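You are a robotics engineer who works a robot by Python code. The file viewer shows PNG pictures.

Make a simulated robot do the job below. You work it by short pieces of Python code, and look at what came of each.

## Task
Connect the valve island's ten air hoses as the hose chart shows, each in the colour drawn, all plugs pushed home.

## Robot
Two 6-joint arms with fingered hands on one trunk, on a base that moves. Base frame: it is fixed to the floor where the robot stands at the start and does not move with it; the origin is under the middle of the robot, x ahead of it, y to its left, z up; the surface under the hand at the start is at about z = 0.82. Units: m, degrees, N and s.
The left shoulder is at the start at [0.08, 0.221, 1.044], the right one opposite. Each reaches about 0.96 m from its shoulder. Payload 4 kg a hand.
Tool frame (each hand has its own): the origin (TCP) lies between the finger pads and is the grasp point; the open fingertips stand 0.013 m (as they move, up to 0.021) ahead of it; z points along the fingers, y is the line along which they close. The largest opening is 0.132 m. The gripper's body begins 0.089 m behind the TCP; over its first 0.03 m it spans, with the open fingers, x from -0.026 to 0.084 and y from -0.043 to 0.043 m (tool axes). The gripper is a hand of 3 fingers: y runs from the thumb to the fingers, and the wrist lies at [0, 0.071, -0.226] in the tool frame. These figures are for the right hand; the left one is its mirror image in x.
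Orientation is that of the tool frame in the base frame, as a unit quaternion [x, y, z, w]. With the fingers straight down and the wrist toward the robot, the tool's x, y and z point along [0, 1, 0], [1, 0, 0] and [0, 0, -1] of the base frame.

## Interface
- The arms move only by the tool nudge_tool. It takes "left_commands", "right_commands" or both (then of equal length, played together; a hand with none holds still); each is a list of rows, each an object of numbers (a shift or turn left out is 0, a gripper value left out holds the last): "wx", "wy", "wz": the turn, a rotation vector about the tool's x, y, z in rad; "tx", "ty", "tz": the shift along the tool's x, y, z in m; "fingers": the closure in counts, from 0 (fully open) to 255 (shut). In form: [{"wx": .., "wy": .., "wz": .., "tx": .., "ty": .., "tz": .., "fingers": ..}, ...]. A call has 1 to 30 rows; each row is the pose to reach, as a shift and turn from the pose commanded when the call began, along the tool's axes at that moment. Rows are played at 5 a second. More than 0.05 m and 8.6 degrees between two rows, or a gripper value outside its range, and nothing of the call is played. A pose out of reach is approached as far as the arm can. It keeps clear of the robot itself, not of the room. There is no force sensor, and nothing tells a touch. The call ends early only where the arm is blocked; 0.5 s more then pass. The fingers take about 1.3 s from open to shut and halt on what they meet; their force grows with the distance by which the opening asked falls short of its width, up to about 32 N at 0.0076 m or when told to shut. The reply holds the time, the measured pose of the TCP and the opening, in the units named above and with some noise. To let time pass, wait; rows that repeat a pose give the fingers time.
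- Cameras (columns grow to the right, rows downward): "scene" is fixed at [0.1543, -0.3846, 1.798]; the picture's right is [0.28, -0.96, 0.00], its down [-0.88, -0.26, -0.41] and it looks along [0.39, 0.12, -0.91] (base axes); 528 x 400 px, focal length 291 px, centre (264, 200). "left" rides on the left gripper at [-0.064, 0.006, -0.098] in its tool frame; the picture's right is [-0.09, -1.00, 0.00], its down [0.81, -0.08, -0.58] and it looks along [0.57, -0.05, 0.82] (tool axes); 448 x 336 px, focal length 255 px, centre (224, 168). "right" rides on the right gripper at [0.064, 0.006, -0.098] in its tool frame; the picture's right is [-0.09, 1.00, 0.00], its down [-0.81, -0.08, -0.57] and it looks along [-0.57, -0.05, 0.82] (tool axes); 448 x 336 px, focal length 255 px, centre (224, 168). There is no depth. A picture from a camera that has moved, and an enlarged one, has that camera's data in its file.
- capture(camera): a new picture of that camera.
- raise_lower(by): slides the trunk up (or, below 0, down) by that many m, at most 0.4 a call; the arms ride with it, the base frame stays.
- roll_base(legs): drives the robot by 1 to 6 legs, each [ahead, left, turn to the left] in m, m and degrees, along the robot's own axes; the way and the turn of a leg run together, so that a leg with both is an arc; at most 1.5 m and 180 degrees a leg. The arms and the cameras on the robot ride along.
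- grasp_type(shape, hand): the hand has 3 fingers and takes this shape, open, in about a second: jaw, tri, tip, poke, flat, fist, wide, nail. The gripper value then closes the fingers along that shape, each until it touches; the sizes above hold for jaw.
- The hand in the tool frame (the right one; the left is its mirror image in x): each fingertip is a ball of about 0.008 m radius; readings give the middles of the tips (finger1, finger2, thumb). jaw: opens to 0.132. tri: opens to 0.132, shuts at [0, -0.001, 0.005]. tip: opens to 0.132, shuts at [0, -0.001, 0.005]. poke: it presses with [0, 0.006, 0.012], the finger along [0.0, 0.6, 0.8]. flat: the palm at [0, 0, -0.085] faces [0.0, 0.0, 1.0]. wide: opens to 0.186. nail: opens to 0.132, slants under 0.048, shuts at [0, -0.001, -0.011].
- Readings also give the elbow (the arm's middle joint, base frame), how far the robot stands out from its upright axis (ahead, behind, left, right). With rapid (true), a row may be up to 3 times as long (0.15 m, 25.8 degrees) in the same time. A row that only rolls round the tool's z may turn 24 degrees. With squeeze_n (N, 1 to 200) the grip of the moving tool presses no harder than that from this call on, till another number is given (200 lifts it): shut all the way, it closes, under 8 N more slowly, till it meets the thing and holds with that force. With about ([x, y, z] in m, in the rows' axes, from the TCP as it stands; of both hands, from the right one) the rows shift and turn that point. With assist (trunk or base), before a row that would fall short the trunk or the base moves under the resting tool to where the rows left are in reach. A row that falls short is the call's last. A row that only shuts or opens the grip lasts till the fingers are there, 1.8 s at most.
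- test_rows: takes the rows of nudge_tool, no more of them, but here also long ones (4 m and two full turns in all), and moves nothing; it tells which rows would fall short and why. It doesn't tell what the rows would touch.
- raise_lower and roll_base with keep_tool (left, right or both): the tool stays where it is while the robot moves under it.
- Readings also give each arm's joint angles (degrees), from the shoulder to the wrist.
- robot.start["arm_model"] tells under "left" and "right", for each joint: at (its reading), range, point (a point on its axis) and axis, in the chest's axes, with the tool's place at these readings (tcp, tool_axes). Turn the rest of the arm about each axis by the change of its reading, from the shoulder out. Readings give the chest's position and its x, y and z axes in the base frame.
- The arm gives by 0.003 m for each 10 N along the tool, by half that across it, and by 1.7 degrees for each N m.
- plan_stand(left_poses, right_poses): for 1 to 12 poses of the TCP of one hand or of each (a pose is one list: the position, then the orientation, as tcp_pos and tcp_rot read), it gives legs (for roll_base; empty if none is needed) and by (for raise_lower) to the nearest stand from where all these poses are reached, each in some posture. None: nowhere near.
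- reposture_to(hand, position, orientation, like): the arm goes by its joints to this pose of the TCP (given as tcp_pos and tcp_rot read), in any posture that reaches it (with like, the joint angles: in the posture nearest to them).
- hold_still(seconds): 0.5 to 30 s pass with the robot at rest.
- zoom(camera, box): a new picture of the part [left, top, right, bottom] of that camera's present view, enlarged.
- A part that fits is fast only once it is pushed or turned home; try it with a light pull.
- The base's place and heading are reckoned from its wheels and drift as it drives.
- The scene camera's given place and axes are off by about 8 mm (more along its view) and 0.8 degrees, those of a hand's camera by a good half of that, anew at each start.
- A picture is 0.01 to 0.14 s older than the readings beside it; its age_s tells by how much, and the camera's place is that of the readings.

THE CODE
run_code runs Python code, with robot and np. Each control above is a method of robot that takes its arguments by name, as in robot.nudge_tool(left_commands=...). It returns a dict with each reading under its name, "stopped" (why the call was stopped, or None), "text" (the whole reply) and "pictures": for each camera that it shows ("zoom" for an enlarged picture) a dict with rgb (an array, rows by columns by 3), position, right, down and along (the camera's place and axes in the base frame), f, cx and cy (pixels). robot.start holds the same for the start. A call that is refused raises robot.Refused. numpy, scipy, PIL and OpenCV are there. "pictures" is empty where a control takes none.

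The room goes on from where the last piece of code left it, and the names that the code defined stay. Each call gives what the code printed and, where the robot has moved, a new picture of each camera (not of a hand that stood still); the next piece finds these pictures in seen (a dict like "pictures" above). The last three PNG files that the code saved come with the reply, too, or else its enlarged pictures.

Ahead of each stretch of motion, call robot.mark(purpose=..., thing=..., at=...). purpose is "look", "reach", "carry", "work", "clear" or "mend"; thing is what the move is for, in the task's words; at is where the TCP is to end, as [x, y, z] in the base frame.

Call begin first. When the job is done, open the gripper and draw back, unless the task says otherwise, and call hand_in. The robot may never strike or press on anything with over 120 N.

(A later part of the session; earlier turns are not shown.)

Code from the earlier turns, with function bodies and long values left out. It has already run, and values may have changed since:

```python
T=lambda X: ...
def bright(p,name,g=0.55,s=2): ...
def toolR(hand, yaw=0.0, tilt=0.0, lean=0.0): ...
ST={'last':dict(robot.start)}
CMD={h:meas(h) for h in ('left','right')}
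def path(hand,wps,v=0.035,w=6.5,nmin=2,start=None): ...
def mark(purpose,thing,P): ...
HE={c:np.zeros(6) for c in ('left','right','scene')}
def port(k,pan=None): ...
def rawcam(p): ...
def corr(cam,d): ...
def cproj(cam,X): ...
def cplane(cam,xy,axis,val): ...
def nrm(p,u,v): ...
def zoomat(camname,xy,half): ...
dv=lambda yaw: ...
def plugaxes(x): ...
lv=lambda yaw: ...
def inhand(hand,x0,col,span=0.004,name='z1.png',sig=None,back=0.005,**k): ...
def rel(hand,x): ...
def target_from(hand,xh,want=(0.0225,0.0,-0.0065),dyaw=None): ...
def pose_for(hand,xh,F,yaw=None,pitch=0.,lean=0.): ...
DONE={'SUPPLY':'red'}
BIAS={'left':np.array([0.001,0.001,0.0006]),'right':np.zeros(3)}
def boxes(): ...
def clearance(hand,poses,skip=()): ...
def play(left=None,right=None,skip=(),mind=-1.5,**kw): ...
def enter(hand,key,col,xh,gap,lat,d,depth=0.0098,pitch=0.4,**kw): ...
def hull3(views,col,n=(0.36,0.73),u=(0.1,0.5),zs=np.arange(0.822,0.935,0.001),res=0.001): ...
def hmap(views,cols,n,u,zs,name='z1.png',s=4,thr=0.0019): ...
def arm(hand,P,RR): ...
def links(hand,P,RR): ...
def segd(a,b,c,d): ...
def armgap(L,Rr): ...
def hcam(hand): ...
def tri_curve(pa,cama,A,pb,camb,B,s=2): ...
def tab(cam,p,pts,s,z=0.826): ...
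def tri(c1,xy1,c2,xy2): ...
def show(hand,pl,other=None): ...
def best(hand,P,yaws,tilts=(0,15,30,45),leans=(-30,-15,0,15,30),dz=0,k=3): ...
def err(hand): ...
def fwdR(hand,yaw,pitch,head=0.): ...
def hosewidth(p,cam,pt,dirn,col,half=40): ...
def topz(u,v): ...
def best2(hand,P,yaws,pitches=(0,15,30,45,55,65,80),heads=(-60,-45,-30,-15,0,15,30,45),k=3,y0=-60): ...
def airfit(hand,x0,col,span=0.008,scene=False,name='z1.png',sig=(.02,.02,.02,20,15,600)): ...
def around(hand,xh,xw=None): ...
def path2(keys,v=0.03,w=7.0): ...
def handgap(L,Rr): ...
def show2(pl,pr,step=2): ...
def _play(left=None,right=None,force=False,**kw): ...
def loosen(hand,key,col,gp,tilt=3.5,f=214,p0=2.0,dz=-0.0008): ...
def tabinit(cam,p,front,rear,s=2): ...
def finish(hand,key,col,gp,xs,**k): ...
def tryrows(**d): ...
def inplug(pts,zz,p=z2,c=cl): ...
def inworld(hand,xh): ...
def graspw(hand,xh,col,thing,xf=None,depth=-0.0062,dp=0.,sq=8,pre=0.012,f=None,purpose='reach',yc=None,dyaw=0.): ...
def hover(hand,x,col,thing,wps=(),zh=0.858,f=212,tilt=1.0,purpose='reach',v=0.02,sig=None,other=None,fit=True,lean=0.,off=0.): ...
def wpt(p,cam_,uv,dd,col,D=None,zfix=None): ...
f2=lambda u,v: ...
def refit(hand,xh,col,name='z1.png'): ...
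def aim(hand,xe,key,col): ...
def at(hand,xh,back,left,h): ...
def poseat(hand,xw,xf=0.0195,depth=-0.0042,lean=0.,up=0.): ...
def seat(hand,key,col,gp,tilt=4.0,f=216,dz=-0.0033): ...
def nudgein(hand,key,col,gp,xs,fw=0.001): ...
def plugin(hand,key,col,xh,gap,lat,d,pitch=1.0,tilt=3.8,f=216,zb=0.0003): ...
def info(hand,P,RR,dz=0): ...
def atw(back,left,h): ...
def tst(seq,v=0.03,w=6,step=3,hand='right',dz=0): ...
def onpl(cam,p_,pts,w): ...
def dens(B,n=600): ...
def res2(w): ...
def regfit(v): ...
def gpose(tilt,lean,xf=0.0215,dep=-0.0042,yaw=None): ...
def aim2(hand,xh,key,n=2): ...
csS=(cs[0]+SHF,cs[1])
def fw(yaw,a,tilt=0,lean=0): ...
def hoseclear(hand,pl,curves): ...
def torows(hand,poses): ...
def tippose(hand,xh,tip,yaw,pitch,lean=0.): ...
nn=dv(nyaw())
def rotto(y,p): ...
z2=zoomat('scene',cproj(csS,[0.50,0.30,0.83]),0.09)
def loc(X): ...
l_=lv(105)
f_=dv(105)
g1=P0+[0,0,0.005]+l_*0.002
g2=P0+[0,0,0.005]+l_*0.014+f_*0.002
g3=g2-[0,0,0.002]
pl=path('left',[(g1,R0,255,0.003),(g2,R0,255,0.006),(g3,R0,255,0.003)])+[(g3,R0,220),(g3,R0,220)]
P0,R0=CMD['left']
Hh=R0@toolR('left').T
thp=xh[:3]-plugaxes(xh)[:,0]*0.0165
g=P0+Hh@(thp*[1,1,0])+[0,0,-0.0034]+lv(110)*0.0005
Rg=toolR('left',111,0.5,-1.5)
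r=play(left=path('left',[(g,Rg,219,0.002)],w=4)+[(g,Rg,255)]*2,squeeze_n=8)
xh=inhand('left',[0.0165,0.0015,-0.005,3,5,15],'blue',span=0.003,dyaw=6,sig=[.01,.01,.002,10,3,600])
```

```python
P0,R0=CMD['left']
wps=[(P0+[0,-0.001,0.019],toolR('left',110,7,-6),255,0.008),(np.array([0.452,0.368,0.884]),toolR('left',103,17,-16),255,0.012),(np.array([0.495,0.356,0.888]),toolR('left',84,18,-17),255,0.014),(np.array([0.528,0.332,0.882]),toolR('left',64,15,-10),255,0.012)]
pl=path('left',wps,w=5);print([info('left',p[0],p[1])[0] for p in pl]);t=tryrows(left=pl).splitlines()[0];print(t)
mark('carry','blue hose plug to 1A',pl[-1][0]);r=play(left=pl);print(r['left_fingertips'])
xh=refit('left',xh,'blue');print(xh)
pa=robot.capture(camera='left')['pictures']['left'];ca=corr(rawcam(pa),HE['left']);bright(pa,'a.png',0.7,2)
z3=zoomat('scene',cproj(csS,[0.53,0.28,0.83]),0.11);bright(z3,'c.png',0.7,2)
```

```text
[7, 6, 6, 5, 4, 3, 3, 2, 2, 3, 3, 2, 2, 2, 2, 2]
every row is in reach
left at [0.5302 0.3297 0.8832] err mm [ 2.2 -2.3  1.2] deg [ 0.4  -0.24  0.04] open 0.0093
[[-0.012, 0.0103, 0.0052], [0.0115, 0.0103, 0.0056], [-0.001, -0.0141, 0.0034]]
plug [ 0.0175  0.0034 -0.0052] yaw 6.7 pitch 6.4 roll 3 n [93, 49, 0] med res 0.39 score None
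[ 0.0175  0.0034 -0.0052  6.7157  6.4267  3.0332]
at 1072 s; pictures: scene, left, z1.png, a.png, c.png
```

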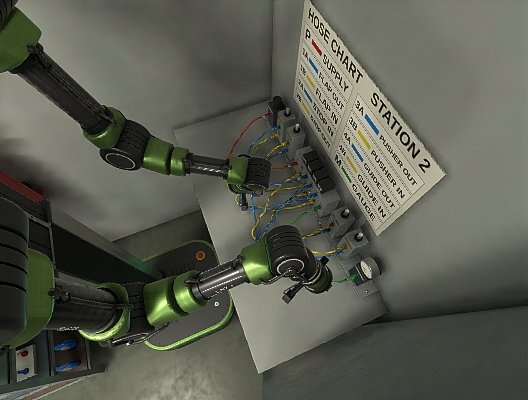

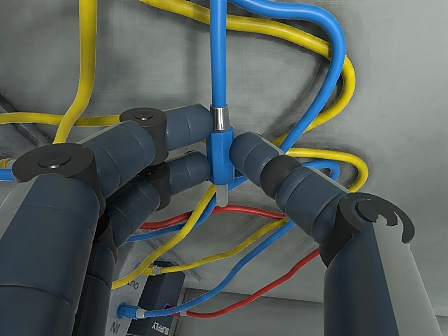

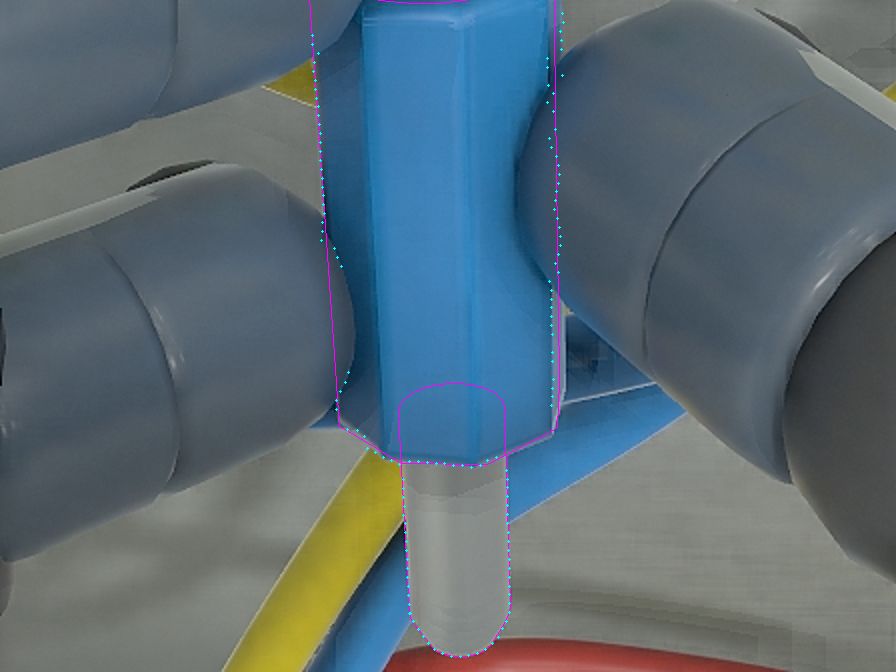

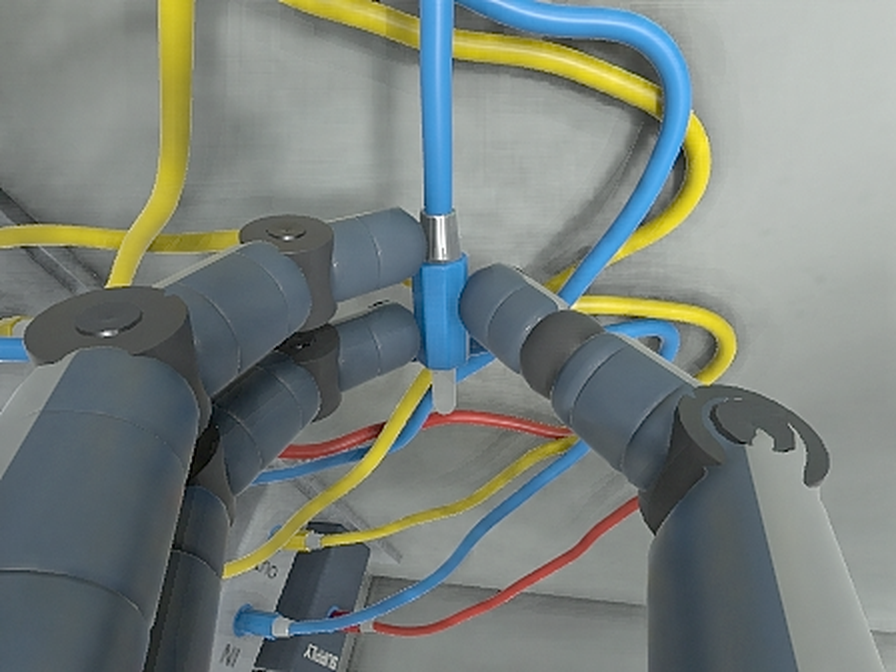

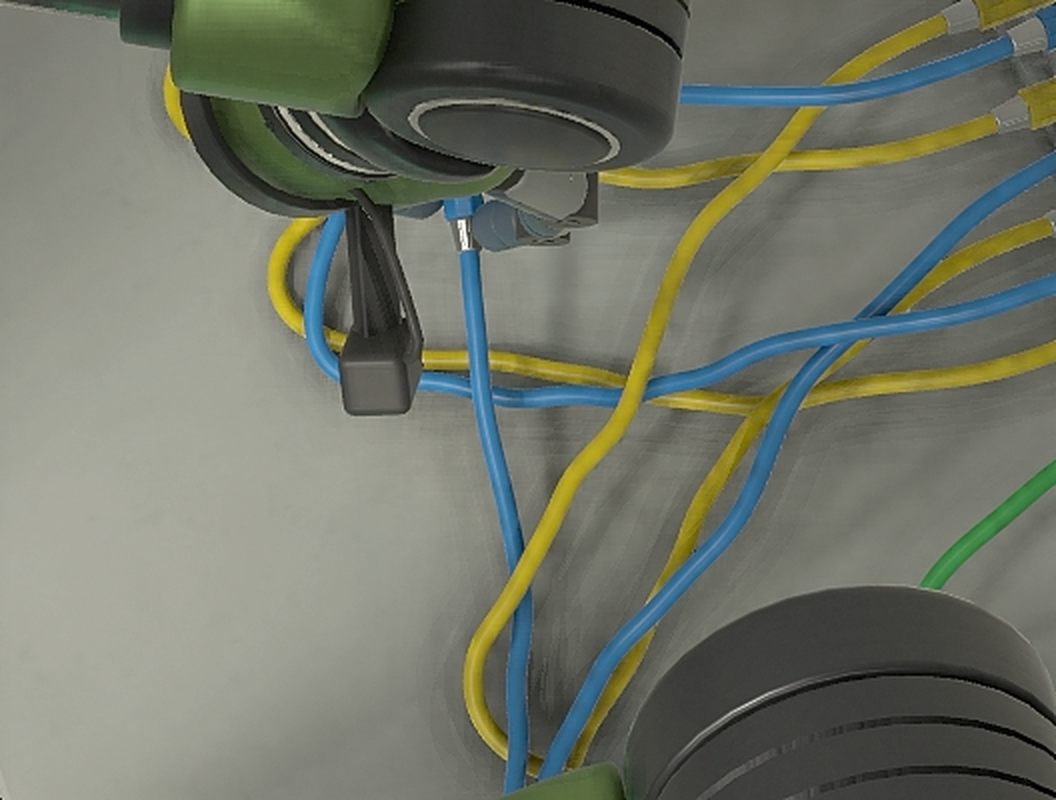

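```python
print('4A');A4=tri_curve(pa,ca,[(470,5),(520,20),(600,22),(655,40),(678,90),(660,160),(620,230),(580,285)],z3,csS,[(680,384),(620,396),(520,398),(470,390),(420,381),(345,378),(320,350),(315,290),(335,220)])
print('4B');B4=tri_curve(pa,ca,[(320,5),(400,28),(500,45),(580,68),(650,98),(697,160),(670,220)],z3,csS,[(700,403),(620,382),(520,363),(430,358),(340,340),(290,315),(276,275),(300,228)])
print('Y4');Y4=tri_curve(pa,ca,[(177,10),(175,100),(170,170),(145,230),(122,280)],z3,csS,[(600,445),(630,405),(645,350),(665,290),(690,240),(745,185),(800,125),(850,72),(940,25)])
print('2B');Y2n=tri_curve(pa,ca,[(5,237),(60,235),(200,240),(235,238)],z3,csS,[(990,125),(900,152),(790,162),(720,173),(650,180),(600,177)])
print('B1');B1c=tri_curve(pa,ca,[(438,200),(437,100),(436,10)],z3,csS,[(468,252),(475,330),(485,420),(505,500),(520,570)])
print(inworld('left',xh))
```

```text
4A
(470, 5) [0.5229 0.2973 0.8024] 0.0
(520, 20) [0.5105 0.304  0.8053] 0.0
(600, 22) [0.4893 0.3015 0.8343] 0.1
(655, 40) [0.4792 0.3099 0.8298] 0.0
(678, 90) [0.4757 0.3179 0.8389] 0.1
(660, 160) [0.485  0.1519 1.1397] 0.0
(620, 230) [0.4916 0.3489 0.8429] 0.1
(580, 285) [0.4757 0.2324 0.9897] 0.0
4B
(320, 5) [0.4567 0.2555 1.0052] 0.1
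(400, 28) [0.5329 0.2903 0.83  ] 0.0
(500, 45) [0.5097 0.2982 0.8384] 0.0
(580, 68) [0.494  0.3061 0.8427] 0.0
(650, 98) [0.4813 0.3204 0.8339] 0.0
(697, 160) [0.472  0.3404 0.8313] 0.0
(670, 220) [0.4831 0.2353 0.9926] 0.0
Y4
(177, 10) [0.5614 0.2677 0.86  ] 0.0
(175, 100) [0.5727 0.2805 0.8631] 0.0
(170, 170) [0.5862 0.2931 0.8644] 0.1
(145, 230) [0.6131 0.3073 0.8615] 0.0
(122, 280) [0.641  0.3218 0.8606] 0.1
2B
(5, 237) [0.6575 0.2962 0.8662] 0.0
(60, 235) [0.6476 0.3028 0.8596] 0.0
(200, 240) [0.6029 0.3161 0.8576] 0.0
(235, 238) [0.5962 0.3207 0.8529] 0.0
B1
(438, 200) [0.5243 0.3144 0.8676] 0.0
(437, 100) [0.5189 0.297  0.8612] 0.1
(436, 10) [0.5151 0.2841 0.8554] 0.1
[ 0.5353  0.3475  0.8822 74.9593 20.1995  3.0332]
at 1072 s; pictures: none, as the robot has not moved
```

```python
e=err('left')
Pq,Rq=pose_for('left',xh,[0.531,0.334,0.852],yaw=72,pitch=6,lean=-6);Pq=Pq-e
pl=path('left',[(Pq,Rq,255,0.007)],w=4);print(Pq,[info('left',p[0],p[1])[0] for p in pl])
mark('carry','blue hose plug for 1A: rest it for a deeper grip',Pq);r=play(left=pl+[(Pq,Rq,236),(Pq,Rq,222),(Pq,Rq,220)]);print(r['left_fingertips'])
pa=robot.capture(camera='left')['pictures']['left'];ca=corr(rawcam(pa),HE['left']);bright(pa,'a.png',0.7,2)
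xh=airfit('left',[0.0175,0.001,-0.007,4,3,3],'blue',span=0.006,sig=(.01,.01,.01,15,10,600));print(xh,inworld('left',xh))
```

```text
[0.5238 0.3193 0.8563] [2, 3, 3, 3, 4, 4]
left at [0.5261 0.3179 0.856 ] err mm [ 2.3 -1.4 -0.3] deg [ 0.44 -0.22 -0.16] open 0.0179
[[-0.012, 0.017, 0.0056], [0.0128, 0.0171, 0.0048], [0.0002, -0.0179, 0.0039]]
plug [ 0.0149  0.0017 -0.0154] yaw 10.9 pitch 7.4 roll -7 n [62, 30, 0] med res 0.48 score None
[ 0.0149  0.0017 -0.0154 10.8542  7.4228 -7.2098] [ 0.5325  0.3315  0.8407 76.0718  7.0371 -7.2098]
at 1075 s; pictures: scene, left, a.png, z1.png
```

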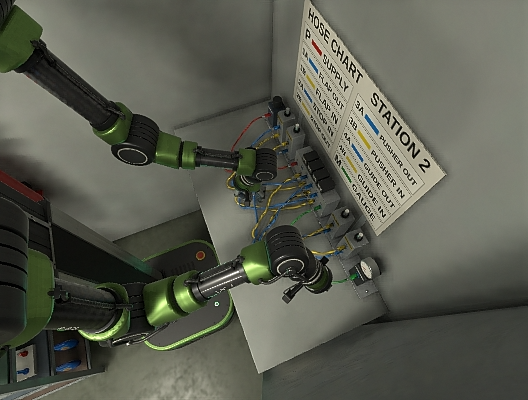

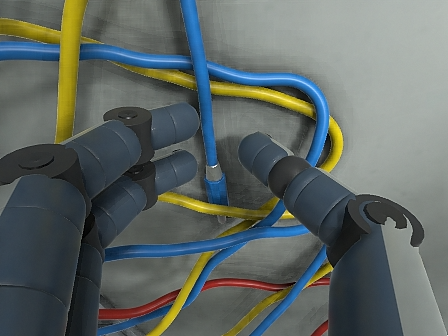

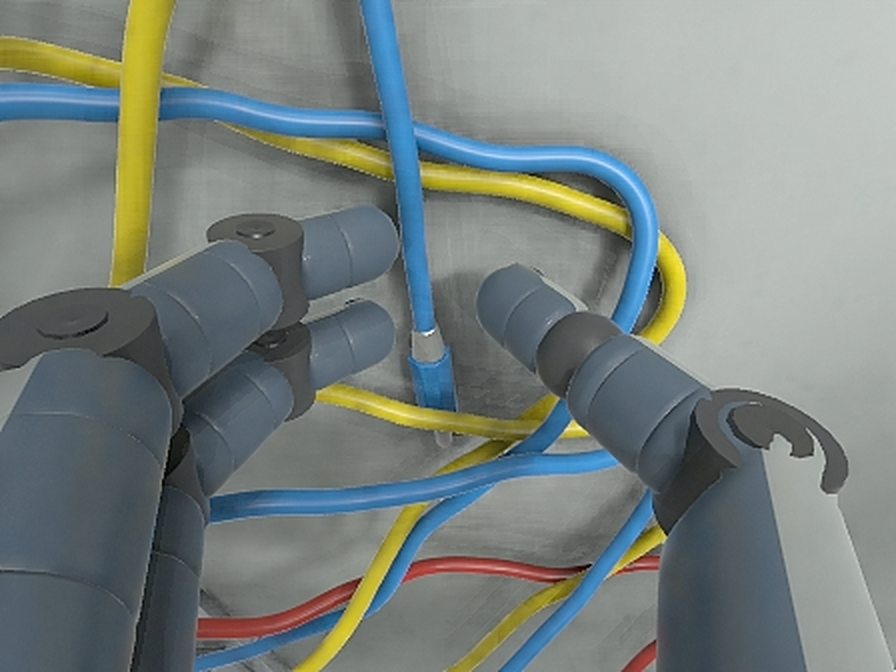

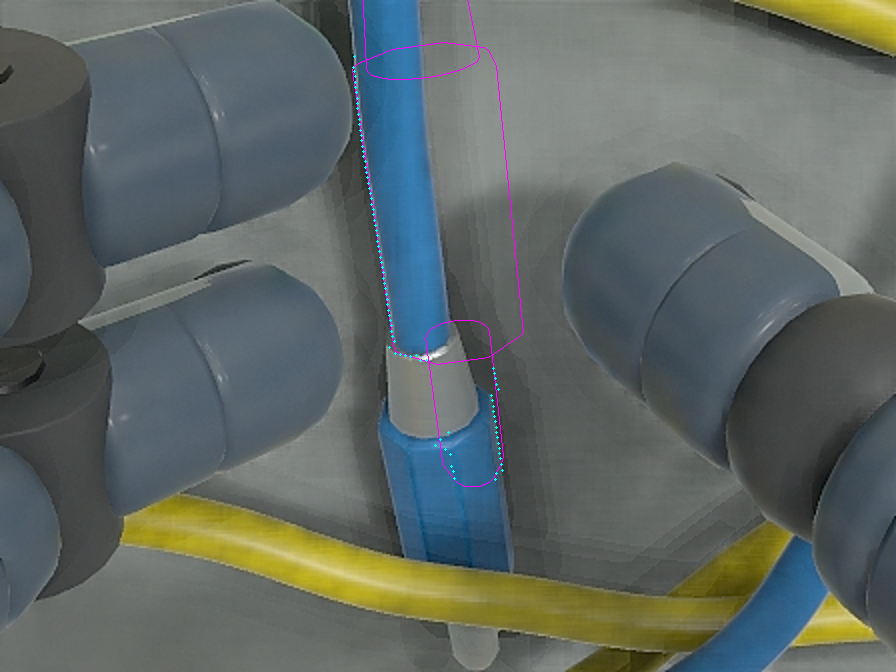

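```python
X0=cplane(ca,nrm(pa,441/2,420/2),2,0.829);print(X0)
xh=airfit('left',rel('left',np.r_[X0,72,-3,0]),'blue',span=0.006,sig=(.01,.01,.003,15,6,600));xw=inworld('left',xh);print(xh,xw)
print('2B');Y2n=tri_curve(pa,ca,[(330,394),(390,410),(440,421),(500,428),(570,431)],z2,csS,[(850,188),(760,197),(680,188),(600,165),(520,160),(420,168),(330,165)])
print('B2');B2n=tri_curve(pa,ca,[(220,508),(330,501),(420,488),(500,470),(600,460)],z2,csS,[(950,121),(850,121),(760,123),(700,130),(620,128),(520,146),(440,146),(370,150)])
print('4A');A4=tri_curve(pa,ca,[(200,102),(300,122),(380,126),(450,147),(520,158),(600,163)],z2,csS,[(820,395),(750,418),(630,423),(540,410),(470,410),(435,390),(423,345)])
print('4B');B4=tri_curve(pa,ca,[(260,135),(340,154),(430,177),(520,186),(600,210)],z2,csS,[(800,420),(720,400),(620,380),(520,378),(440,360),(400,340),(382,300)])
```

```text
[0.5487 0.3749 0.829 ]
plug [ 0.058   0.0053 -0.0288] yaw 11.1 pitch -3.7 roll 5 n [84, 32, 29] med res 0.20 score None
[ 0.058   0.0053 -0.0288 11.1482 -3.673   4.8682] [ 0.5492  0.3715  0.8276 75.1957 -4.0281  4.8682]
2B
(330, 394) [0.5674 0.3423 0.8461] 0.1
(390, 410) [0.5552 0.3549 0.8429] 0.2
(440, 421) [0.543  0.3637 0.842 ] 0.1
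(500, 428) [0.5275 0.3727 0.8401] 0.1
(570, 431) [0.508  0.3791 0.8399] 0.2
B2
(220, 508) [0.5773 0.3359 0.8868] 0.1
(330, 501) [0.5598 0.3485 0.8785] 0.2
(420, 488) [0.5421 0.3577 0.8709] 0.1
(500, 470) [0.5251 0.3669 0.8612] 0.0
(600, 460) [0.5015 0.3844 0.8478] 0.0
4A
(200, 102) [0.5633 0.266  0.8338] 0.1
(300, 122) [0.5542 0.279  0.8109] 0.1
(380, 126) [0.5352 0.2875 0.8079] 0.1
(450, 147) [0.5222 0.3021 0.7925] 0.0
(520, 158) [0.5031 0.3102 0.7987] 0.2
(600, 163) [0.483  0.3141 0.8131] 0.1
4B
(260, 135) [0.569  0.2785 0.8063] 0.0
(340, 154) [0.5385 0.2864 0.8339] 0.0
(430, 177) [0.523  0.3001 0.8255] 0.0
(520, 186) [0.5028 0.3093 0.8252] 0.1
(600, 210) [0.4862 0.3197 0.8289] 0.1
at 1075 s; pictures: z1.png
```

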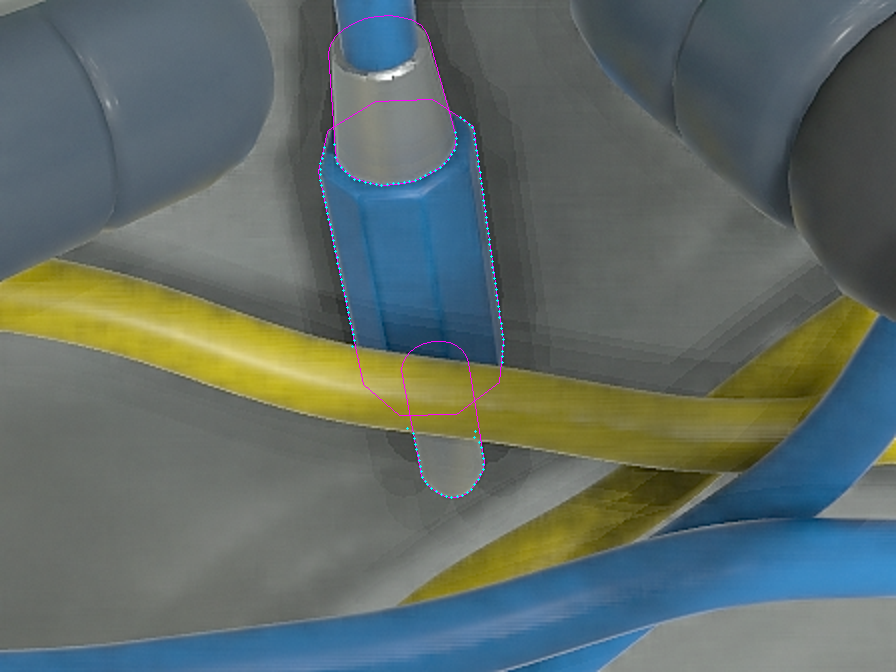

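```python
e=err('left')*[0.8,0.8,0]+[0,0,0.0003]
wps=[(atw(0.051,0.001,0.016),toolR('left',72,0,-5),217,0.006),(atw(0.038,0.000,0.0115),toolR('left',74,0,-3),216,0.006),(atw(0.0212,0.000,0.0095),toolR('left',75,0.5,-2),215,0.006)]
pl=path('left',wps);print([info('left',p[0],p[1])[0] for p in pl])
mark('reach','blue hose plug for 1A',pl[-1][0]);r=play(left=pl);print(r['left_fingertips'])
xh=inhand('left',rel('left',xw),'blue',span=0.006,sig=[.02,.02,.002,20,3,600]);print(xh)
```

```text
[5, 6, 6, 7, 7, 7, 7, 7, 7, 7]
left at [0.5439 0.3518 0.8371] err mm [ 1.9 -0.3  0.3] deg [ 0.17 -0.2  -0.1 ] open 0.0199
[[-0.0122, 0.0185, 0.0046], [0.0115, 0.0191, 0.0049], [-0.0006, -0.0192, 0.0038]]
plug [ 0.021   0.0008 -0.0097] yaw 0.8 pitch -3.8 roll 1 n [128, 39, 29] med res 0.21 score 0.93
[ 0.021   0.0008 -0.0097  0.8049 -3.7631  1.4787]
at 1077 s; pictures: scene, left, z1.png
```

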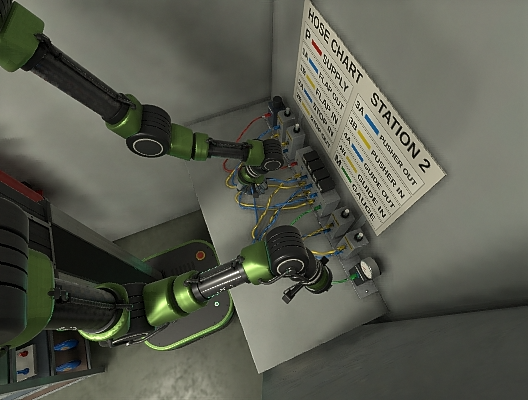

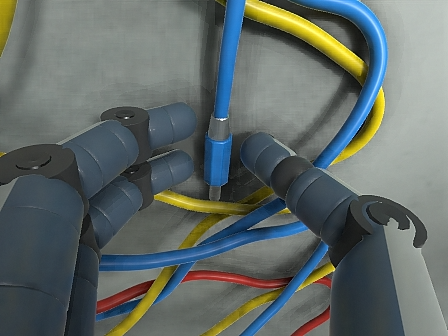

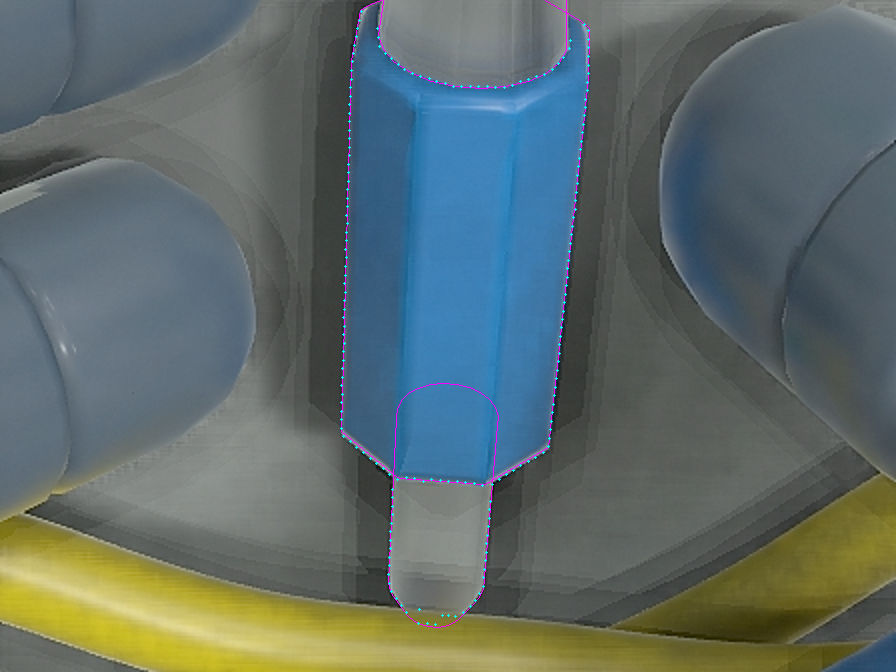

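```python
g,Rg=target_from('left',xh,(0.0203,0.0008,-0.0068),dyaw=0.0);g=g-[0,0,0.0011]
r=play(left=path('left',[(g,Rg,215,0.003)])+[(g,Rg,255)]*2,squeeze_n=9);print(r['left_fingertips'])
xh=inhand('left',[0.0203,0.0015,-0.0069,1.5,-4,1],'blue',span=0.003,dyaw=6,sig=[.01,.01,.002,10,3,600]);print(xh)
```

```text
left at [0.5432 0.3512 0.835 ] err mm [ 0.9 -1.6  2.2] deg [ 0.07 -0.14 -0.11] open 0.0059
[[-0.0122, 0.0104, 0.0064], [0.0118, 0.0117, 0.0055], [-0.0003, -0.012, 0.0043]]
plug [ 0.0212  0.001  -0.0072] yaw 0.9 pitch -1.6 roll 4 n [103, 39, 25] med res 0.45 score 0.83
[ 0.0212  0.001  -0.0072  0.9359 -1.5585  3.9147]
at 1080 s; pictures: scene, left, z1.png
```

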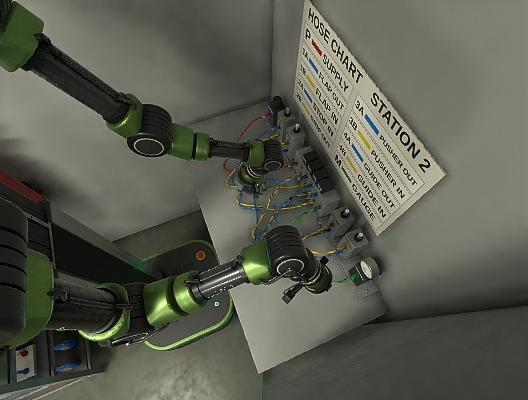

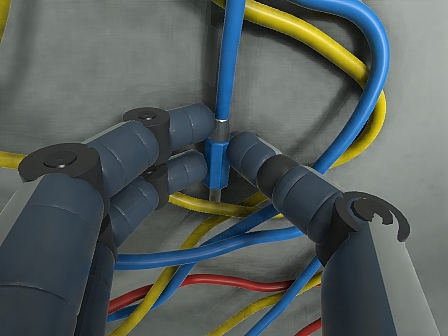

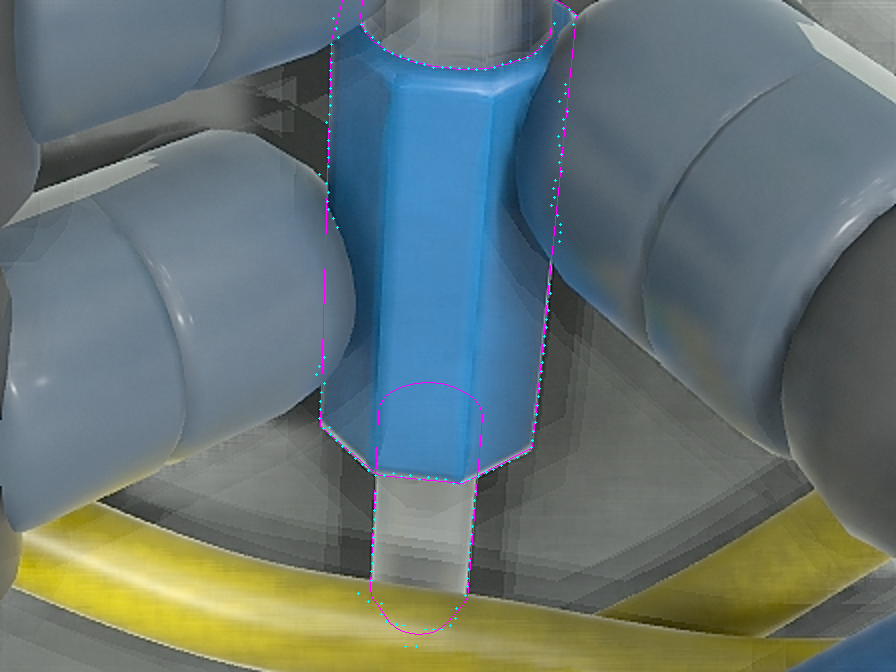

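```python
P0,R0=CMD['left'];BIAS['left']=np.array([0.0015,-0.0015,0.0008]);f_=dv(75)
wps=[(P0-f_*0.010+[0,0,0.006],toolR('left',75,1,-3),255,0.005),(P0-f_*0.042+[0,0,0.014],toolR('left',73,5,-6),255,0.009),(np.array([0.531,0.309,0.880]),toolR('left',67,16,-12),255,0.012),(np.array([0.548,0.314,0.906]),toolR('left',58,23,-10),255,0.012)]
pl=path('left',wps,w=5);print([info('left',p[0],p[1])[0] for p in pl]);t=tryrows(left=pl).splitlines()[0];print(t)
mark('carry','blue hose plug to 1A',port('1A')+[-0.045,0,0.007]);r=play(left=pl);print(r['left_fingertips'])
xh=refit('left',xh,'blue');print(xh)
z3=zoomat('scene',cproj(csS,[0.55,0.28,0.83]),0.12);bright(z3,'c.png',0.7,2)
```

```text
[8, 8, 7, 7, 7, 7, 7, 6, 4, 3, 1, 0, 0]
every row is in reach
[0.5419 0.3517 0.8339] wrist [0.6013 0.3334 1.062 ] [ -17.   19.    0.   50.    1. -107.    2.] 255
[0.5411 0.3488 0.836 ] wrist [0.599  0.3302 1.0644] [ -17.   19.    0.   51.    1. -107.    3.] 255
[0.5399 0.3439 0.8385] wrist [0.5959 0.3249 1.0674] [ -18.   18.    0.   52.    1. -108.    4.] 255
[0.5378 0.3364 0.8405] wrist [0.5897 0.3142 1.0701] [ -20.   18.    0.   54.    1. -108.    5.] 255
[0.5349 0.3258 0.8422] wrist [0.5822 0.2999 1.0724] [ -22.   17.    0.   55.    1. -108.    7.] 255
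[0.5323 0.3163 0.8443] wrist [0.575  0.2867 1.0749] [ -24.   16.    0.   56.    1. -108.    9.] 255
[0.5313 0.3119 0.8478] wrist [0.5674 0.2768 1.0788] [ -25.   16.    0.   58.    0. -108.   10.] 255
[0.5311 0.3102 0.8583] wrist [0.5526 0.2625 1.0889] [ -28.   14.    0.   63.   -3. -109.   12.] 255
[0.531  0.3092 0.8727] wrist [0.5376 0.2493 1.1013] [ -30.   12.    0.   68.   -6. -111.   14.] 255
[0.5316 0.3092 0.8845] wrist [0.5271 0.2381 1.11  ] [ -32.   11.    0.   71.  -10. -112.   14.] 255
[0.5372 0.3106 0.8947] wrist [0.5267 0.2295 1.1165] [ -33.   11.    0.   71.  -13. -114.   12.] 255
[0.5441 0.3127 0.9024] wrist [0.5286 0.2239 1.1209] [ -33.   12.    0.   71.  -17. -115.   10.] 255
[0.548 0.314 0.906] wrist [0.5298 0.2215 1.1228] [ -34.   12.    0.   71.  -18. -115.    9.] 255
Traceback (most recent call last):
  File "code514", line 5, in <module>
    mark('carry','blue hose plug to 1A',port('1A')+[-0.045,0,0.007]);r=play(left=pl);print(r['left_fingertips'])
                                                                       ~~~~^^^^^^^^^
  File "code56", line 12, in play
    return _play(left=left,right=right,**kw)
  File "code173", line 9, in _play
    if m<0.5 and not force: check(h,d[h],True);raise Exception('out of reach '+h)
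                                               ^^^^^^^^^^^^^^^^^^^^^^^^^^^^^^^^^^
Exception: out of reach left
at 1080 s; pictures: scene
```

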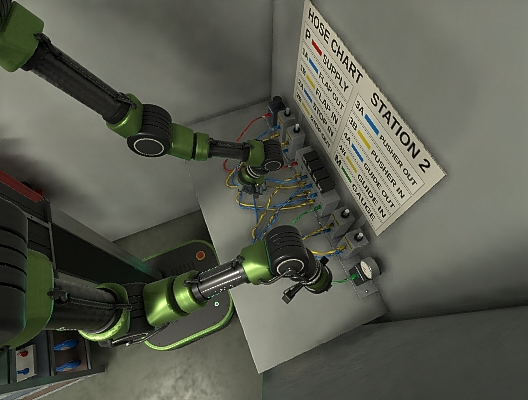

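```python
wps=[(P0-f_*0.010+[0,0,0.006],toolR('left',75,1,-3),255,0.005),(P0-f_*0.042+[0,0,0.014],toolR('left',73,5,-7),255,0.009),(np.array([0.531,0.309,0.880]),toolR('left',67,16,-15),255,0.012),(np.array([0.548,0.314,0.906]),toolR('left',57,23,-17),255,0.012)]
pl=path('left',wps,w=5);print([info('left',p[0],p[1])[0] for p in pl]);t=tryrows(left=pl).splitlines()[0];print(t)
mark('carry','blue hose plug to 1A',port('1A')+[-0.045,0,0.007]);r=play(left=pl);print(r['left_fingertips'])
xh=refit('left',xh,'blue');print(xh)
z3=zoomat('scene',cproj(csS,[0.55,0.28,0.83]),0.12);bright(z3,'c.png',0.7,2)
```

```text
[8, 8, 7, 7, 7, 7, 8, 7, 6, 6, 5, 5, 5]
every row is in reach
left at [0.548  0.313  0.9052] err mm [-0.  -1.  -0.8] deg [ 0.1  -0.16 -0.01] open 0.0053
[[-0.0122, 0.0104, 0.0064], [0.0118, 0.0117, 0.0055], [-0.0003, -0.012, 0.0043]]
plug [ 0.0214  0.001  -0.0078] yaw 0.9 pitch -1.5 roll 4 n [98, 41, 25] med res 0.43 score None
[ 0.0214  0.001  -0.0078  0.9103 -1.4625  4.2335]
at 1083 s; pictures: scene, left, z1.png, c.png
```

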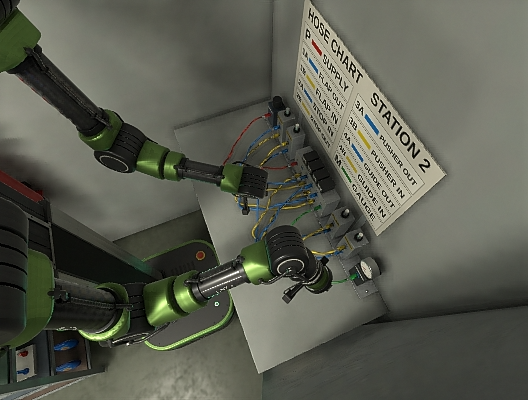

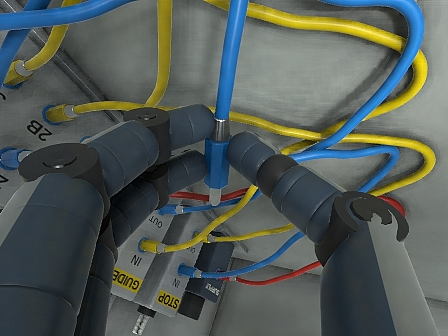

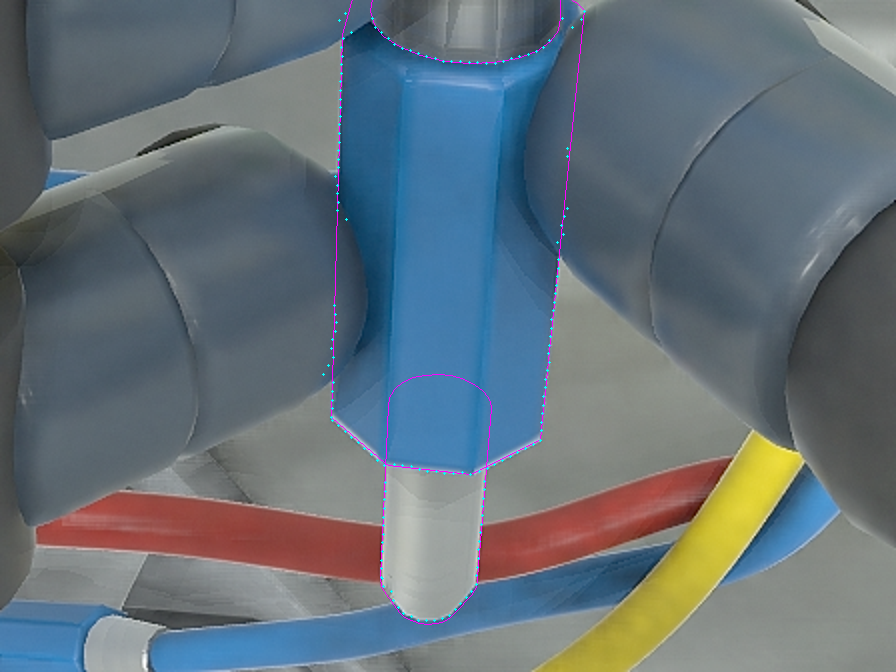

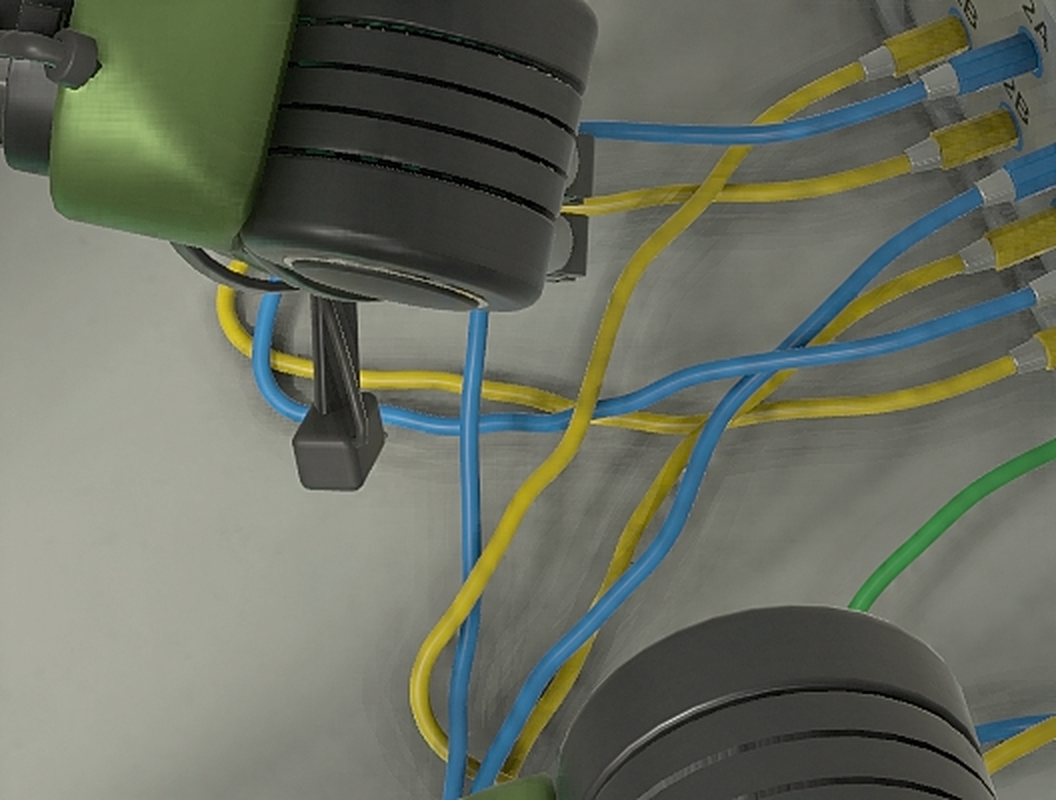

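```python
wps=[(np.array([0.590,0.328,0.922]),toolR('left',44,24,-11),255,0.014),(np.array([0.642,0.337,0.926]),toolR('left',26,18,-3),255,0.014)]
pl=path('left',wps,w=5);print([info('left',p[0],p[1])[0] for p in pl])
r=play(left=pl);print(r['left_fingertips'])
xh=refit('left',xh,'blue');print(xh)
z3=zoomat('scene',cproj(csS,[0.55,0.26,0.83]),0.14);bright(z3,'c.png',0.7,2)
```

```text
[5, 5, 5, 5, 6, 7, 8, 9, 10, 11]
left at [0.643  0.3355 0.9258] err mm [ 1.  -1.5 -0.2] deg [ 0.3  -0.35 -0.02] open 0.0053
[[-0.0122, 0.0104, 0.0064], [0.0118, 0.0117, 0.0055], [-0.0003, -0.012, 0.0043]]
plug [ 0.0214  0.0011 -0.0079] yaw 1.4 pitch -1.4 roll 3 n [96, 41, 23] med res 0.47 score None
[ 0.0214  0.0011 -0.0079  1.4259 -1.409   3.2516]
at 1085 s; pictures: scene, left, z1.png, c.png
```

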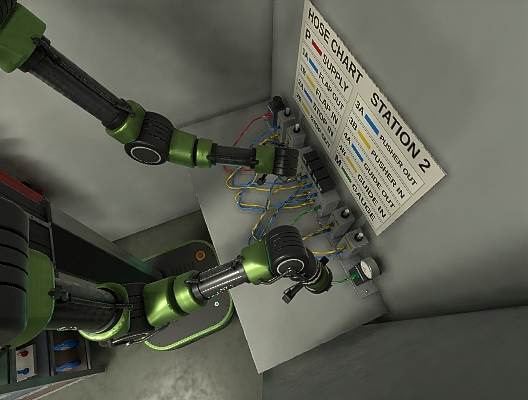

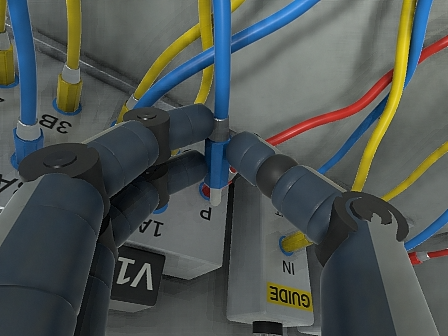

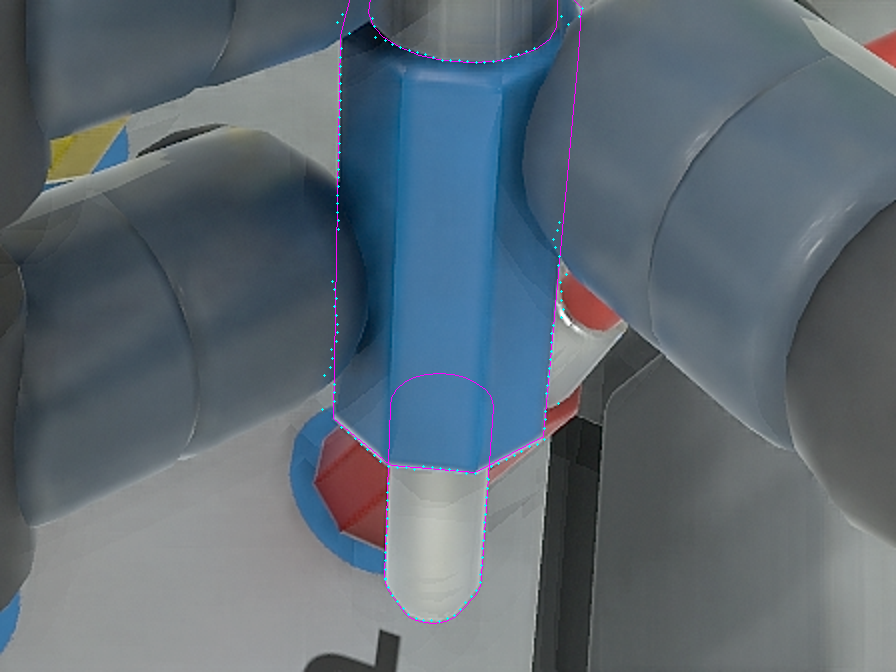

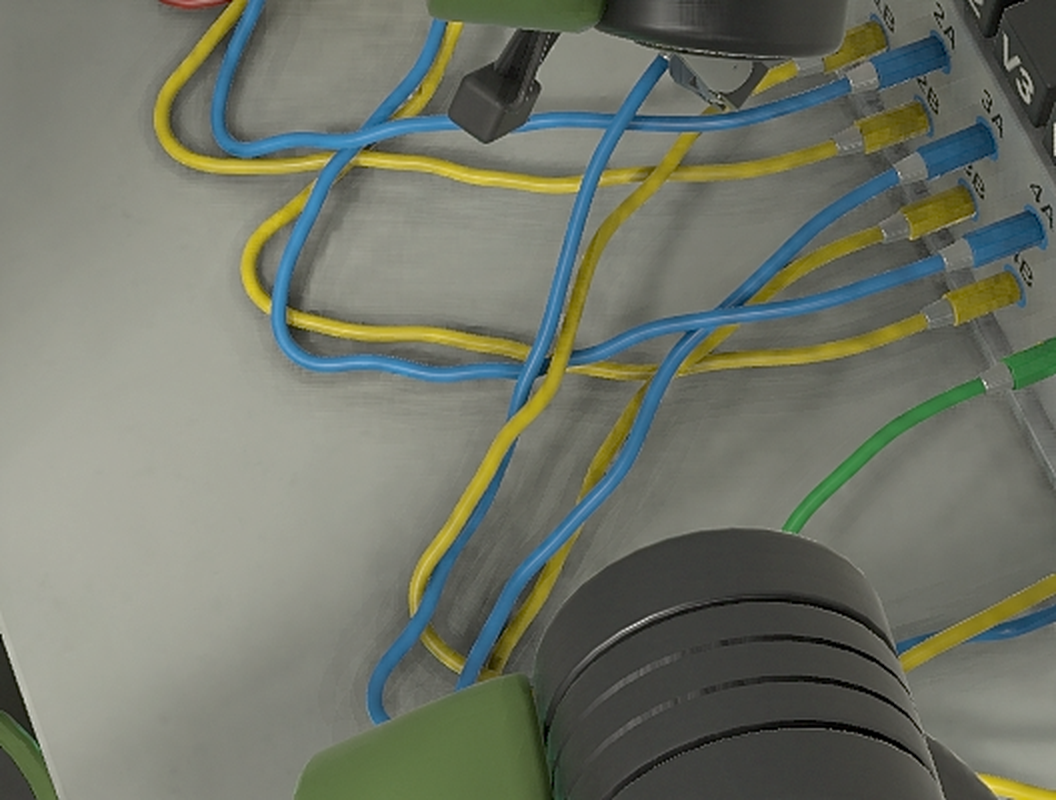

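```python
print(xh, CMD['left'], DONE.keys() if hasattr(DONE,'keys') else DONE)
P1,R1=tippose('left',xh,port('1A')-nn*0.008,1.5,2.5);P1=P1-BIAS['left']
print(P1,T(P1) if True else None)
```

```text
[ 0.0214  0.0011 -0.0079  1.4259 -1.409   3.2516] (array([0.642, 0.337, 0.926]), array([[ 0.8477,  0.4378,  0.2996],
       [ 0.4315, -0.8976,  0.0907],
       [ 0.3086,  0.0523, -0.9498]])) dict_keys(['SUPPLY', 'STOP OUT', '2B', '4B', 'GAUGE', 'M', 'GUIDE OUT', 'GUIDE IN', '3B', '3A', 'PUSHER OUT', 'PUSHER IN', '4A', 'FLAP OUT', '1B', 'FLAP IN', 'P', '2A', 'STOP IN'])
[0.6783 0.3325 0.9193] [0.1685 0.7364 0.9193]
at 1085 s; pictures: none, as the robot has not moved
```

```python
pl=path('left',[(np.array([0.662,0.334,0.923]),toolR('left',12,11,0),255),(P1,R1,255)],v=0.01,w=4.5)
print(len(pl),clearance('left',pl,()))
mark('carry','blue hose plug to 1A',P1)
r=play(left=pl,mind=-3)
print(r['left_fingertips'])
xh,gap,lat,d=aim('left',xh,'1A','blue')
print(xh,gap,lat,d)
```

```text
9 {'plug 2A': 4.0}
left near: {'plug 2A': 4.0}
left at [0.6792 0.3301 0.9199] err mm [ 0.9 -2.4  0.6] deg [ 0.21 -0.2   0.05] open 0.0052
[[-0.0122, 0.0104, 0.0064], [0.0118, 0.0117, 0.0055], [-0.0003, -0.012, 0.0043]]
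plug [ 0.0217  0.0015 -0.0081] yaw 2.6 pitch -0.5 roll 3 n [95, 42, 21] med res 0.30 score None
left {'GUIDE OUT': [0.61, 2.86, 8.419, 85], '1A': [2.19, 2.17, 8.414, 111]}
1A tip gap 8.2 mm, off u -0.79 z -1.66, yaw 2.7 pitch 3.6; body gap 23.8 | hand-cmd [ 1. -3. -1.]
[ 0.0217  0.0015 -0.0081  2.5905 -0.5411  3.4514] 0.008178925393630477 [-0.     -0.0008 -0.0017] [0.9976 0.0318 0.0622]
at 1088 s; pictures: scene, left, z1.png
```

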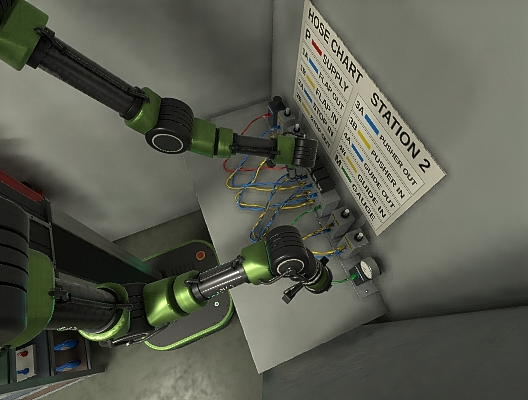

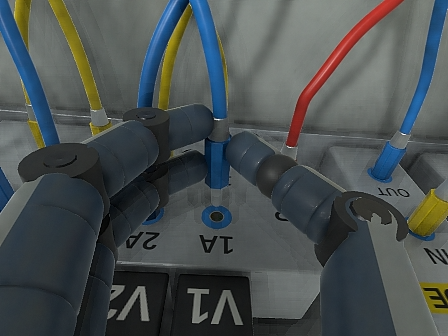

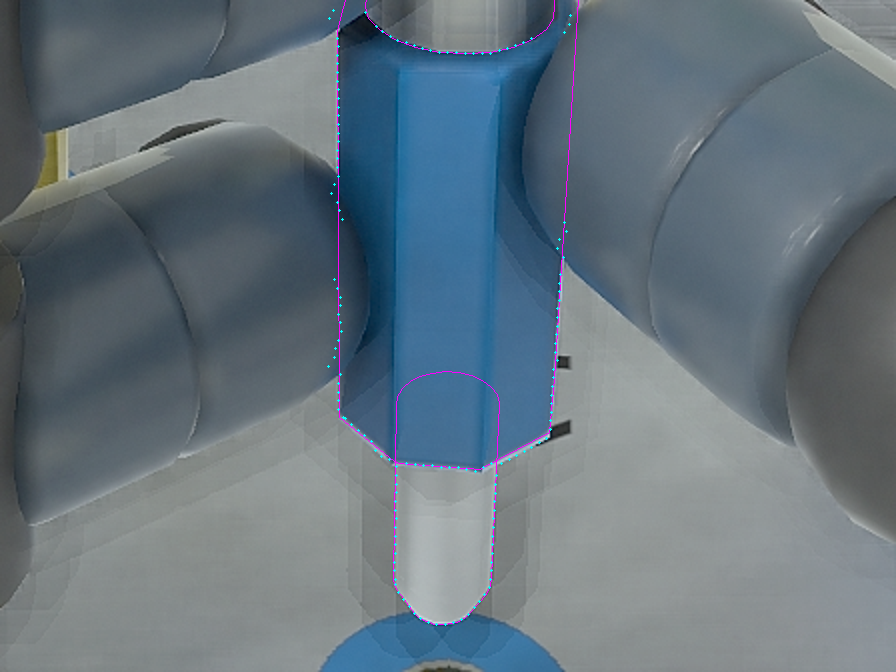

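```python
gap2,lat2,d2=aim2('left',xh,'1A',n=3)
print(gap2,lat2,d2)
```

```text
[-0.02 -0.    0.02] [ 7.91 -0.01 -0.78 -1.89]
[-0.03 -0.    0.02] [ 7.9  -0.01 -0.78 -1.89]
[-0.03 -0.    0.02] [ 7.89 -0.01 -0.77 -1.91]
0.007900840369276046 [-0.     -0.0008 -0.0019] [0.9976 0.0315 0.0623]
at 1088 s; pictures: 2545_zoom.png, 2547_zoom.png, 2549_zoom.png
```

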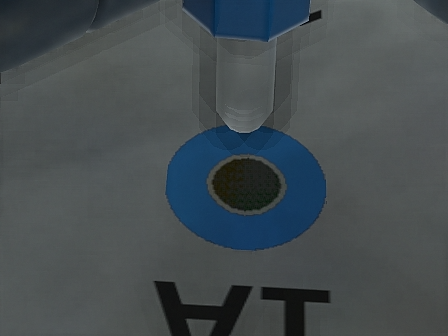

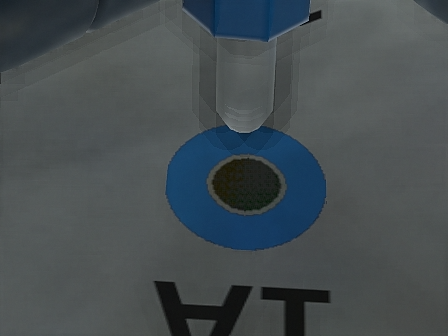

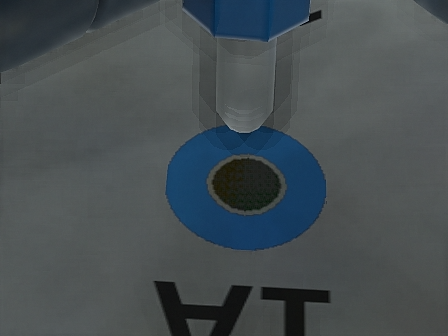

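```python
gp,xs,Pw=enter('left','1A','blue',xh,(gap+gap2)/2,(lat+lat2)/2-np.array([0,0,0.0003]),d,pitch=1.8,depth=0.0102)
print(gp,xs,Pw,ST['seat'])
```

```text
left near: {'island': 8.3, 'valves': 14.3, 'plug 2A': 5.1}
left at [0.6968 0.333  0.9222] err mm [ 0.1 -1.8 -0.4] deg [ 0.13 -0.22 -0.29] open 0.005
[[-0.0122, 0.0104, 0.0064], [0.0117, 0.0107, 0.0065], [-0.0003, -0.012, 0.0043]]
1A body gap 6.8 mm off [ 0.3 -0.1] yaw 0.2 pitch 1.8 nfer 20 ring (8.523, 68) | in hand [21.8  1.6 -9. ] [ 3.1 -0.6] hand-socket [-29.   0.   8.] hand-cmd [-0.4 -2.8 -0.1]
0.006833204915086553 [ 0.0218  0.0016 -0.009   3.0679 -0.5559  2.8896] [0.6963 0.3319 0.9224] [ 0.7185  0.3322  0.9143 -0.6533  1.7569  2.8896]
at 1090 s; pictures: scene, left, z1.png
```

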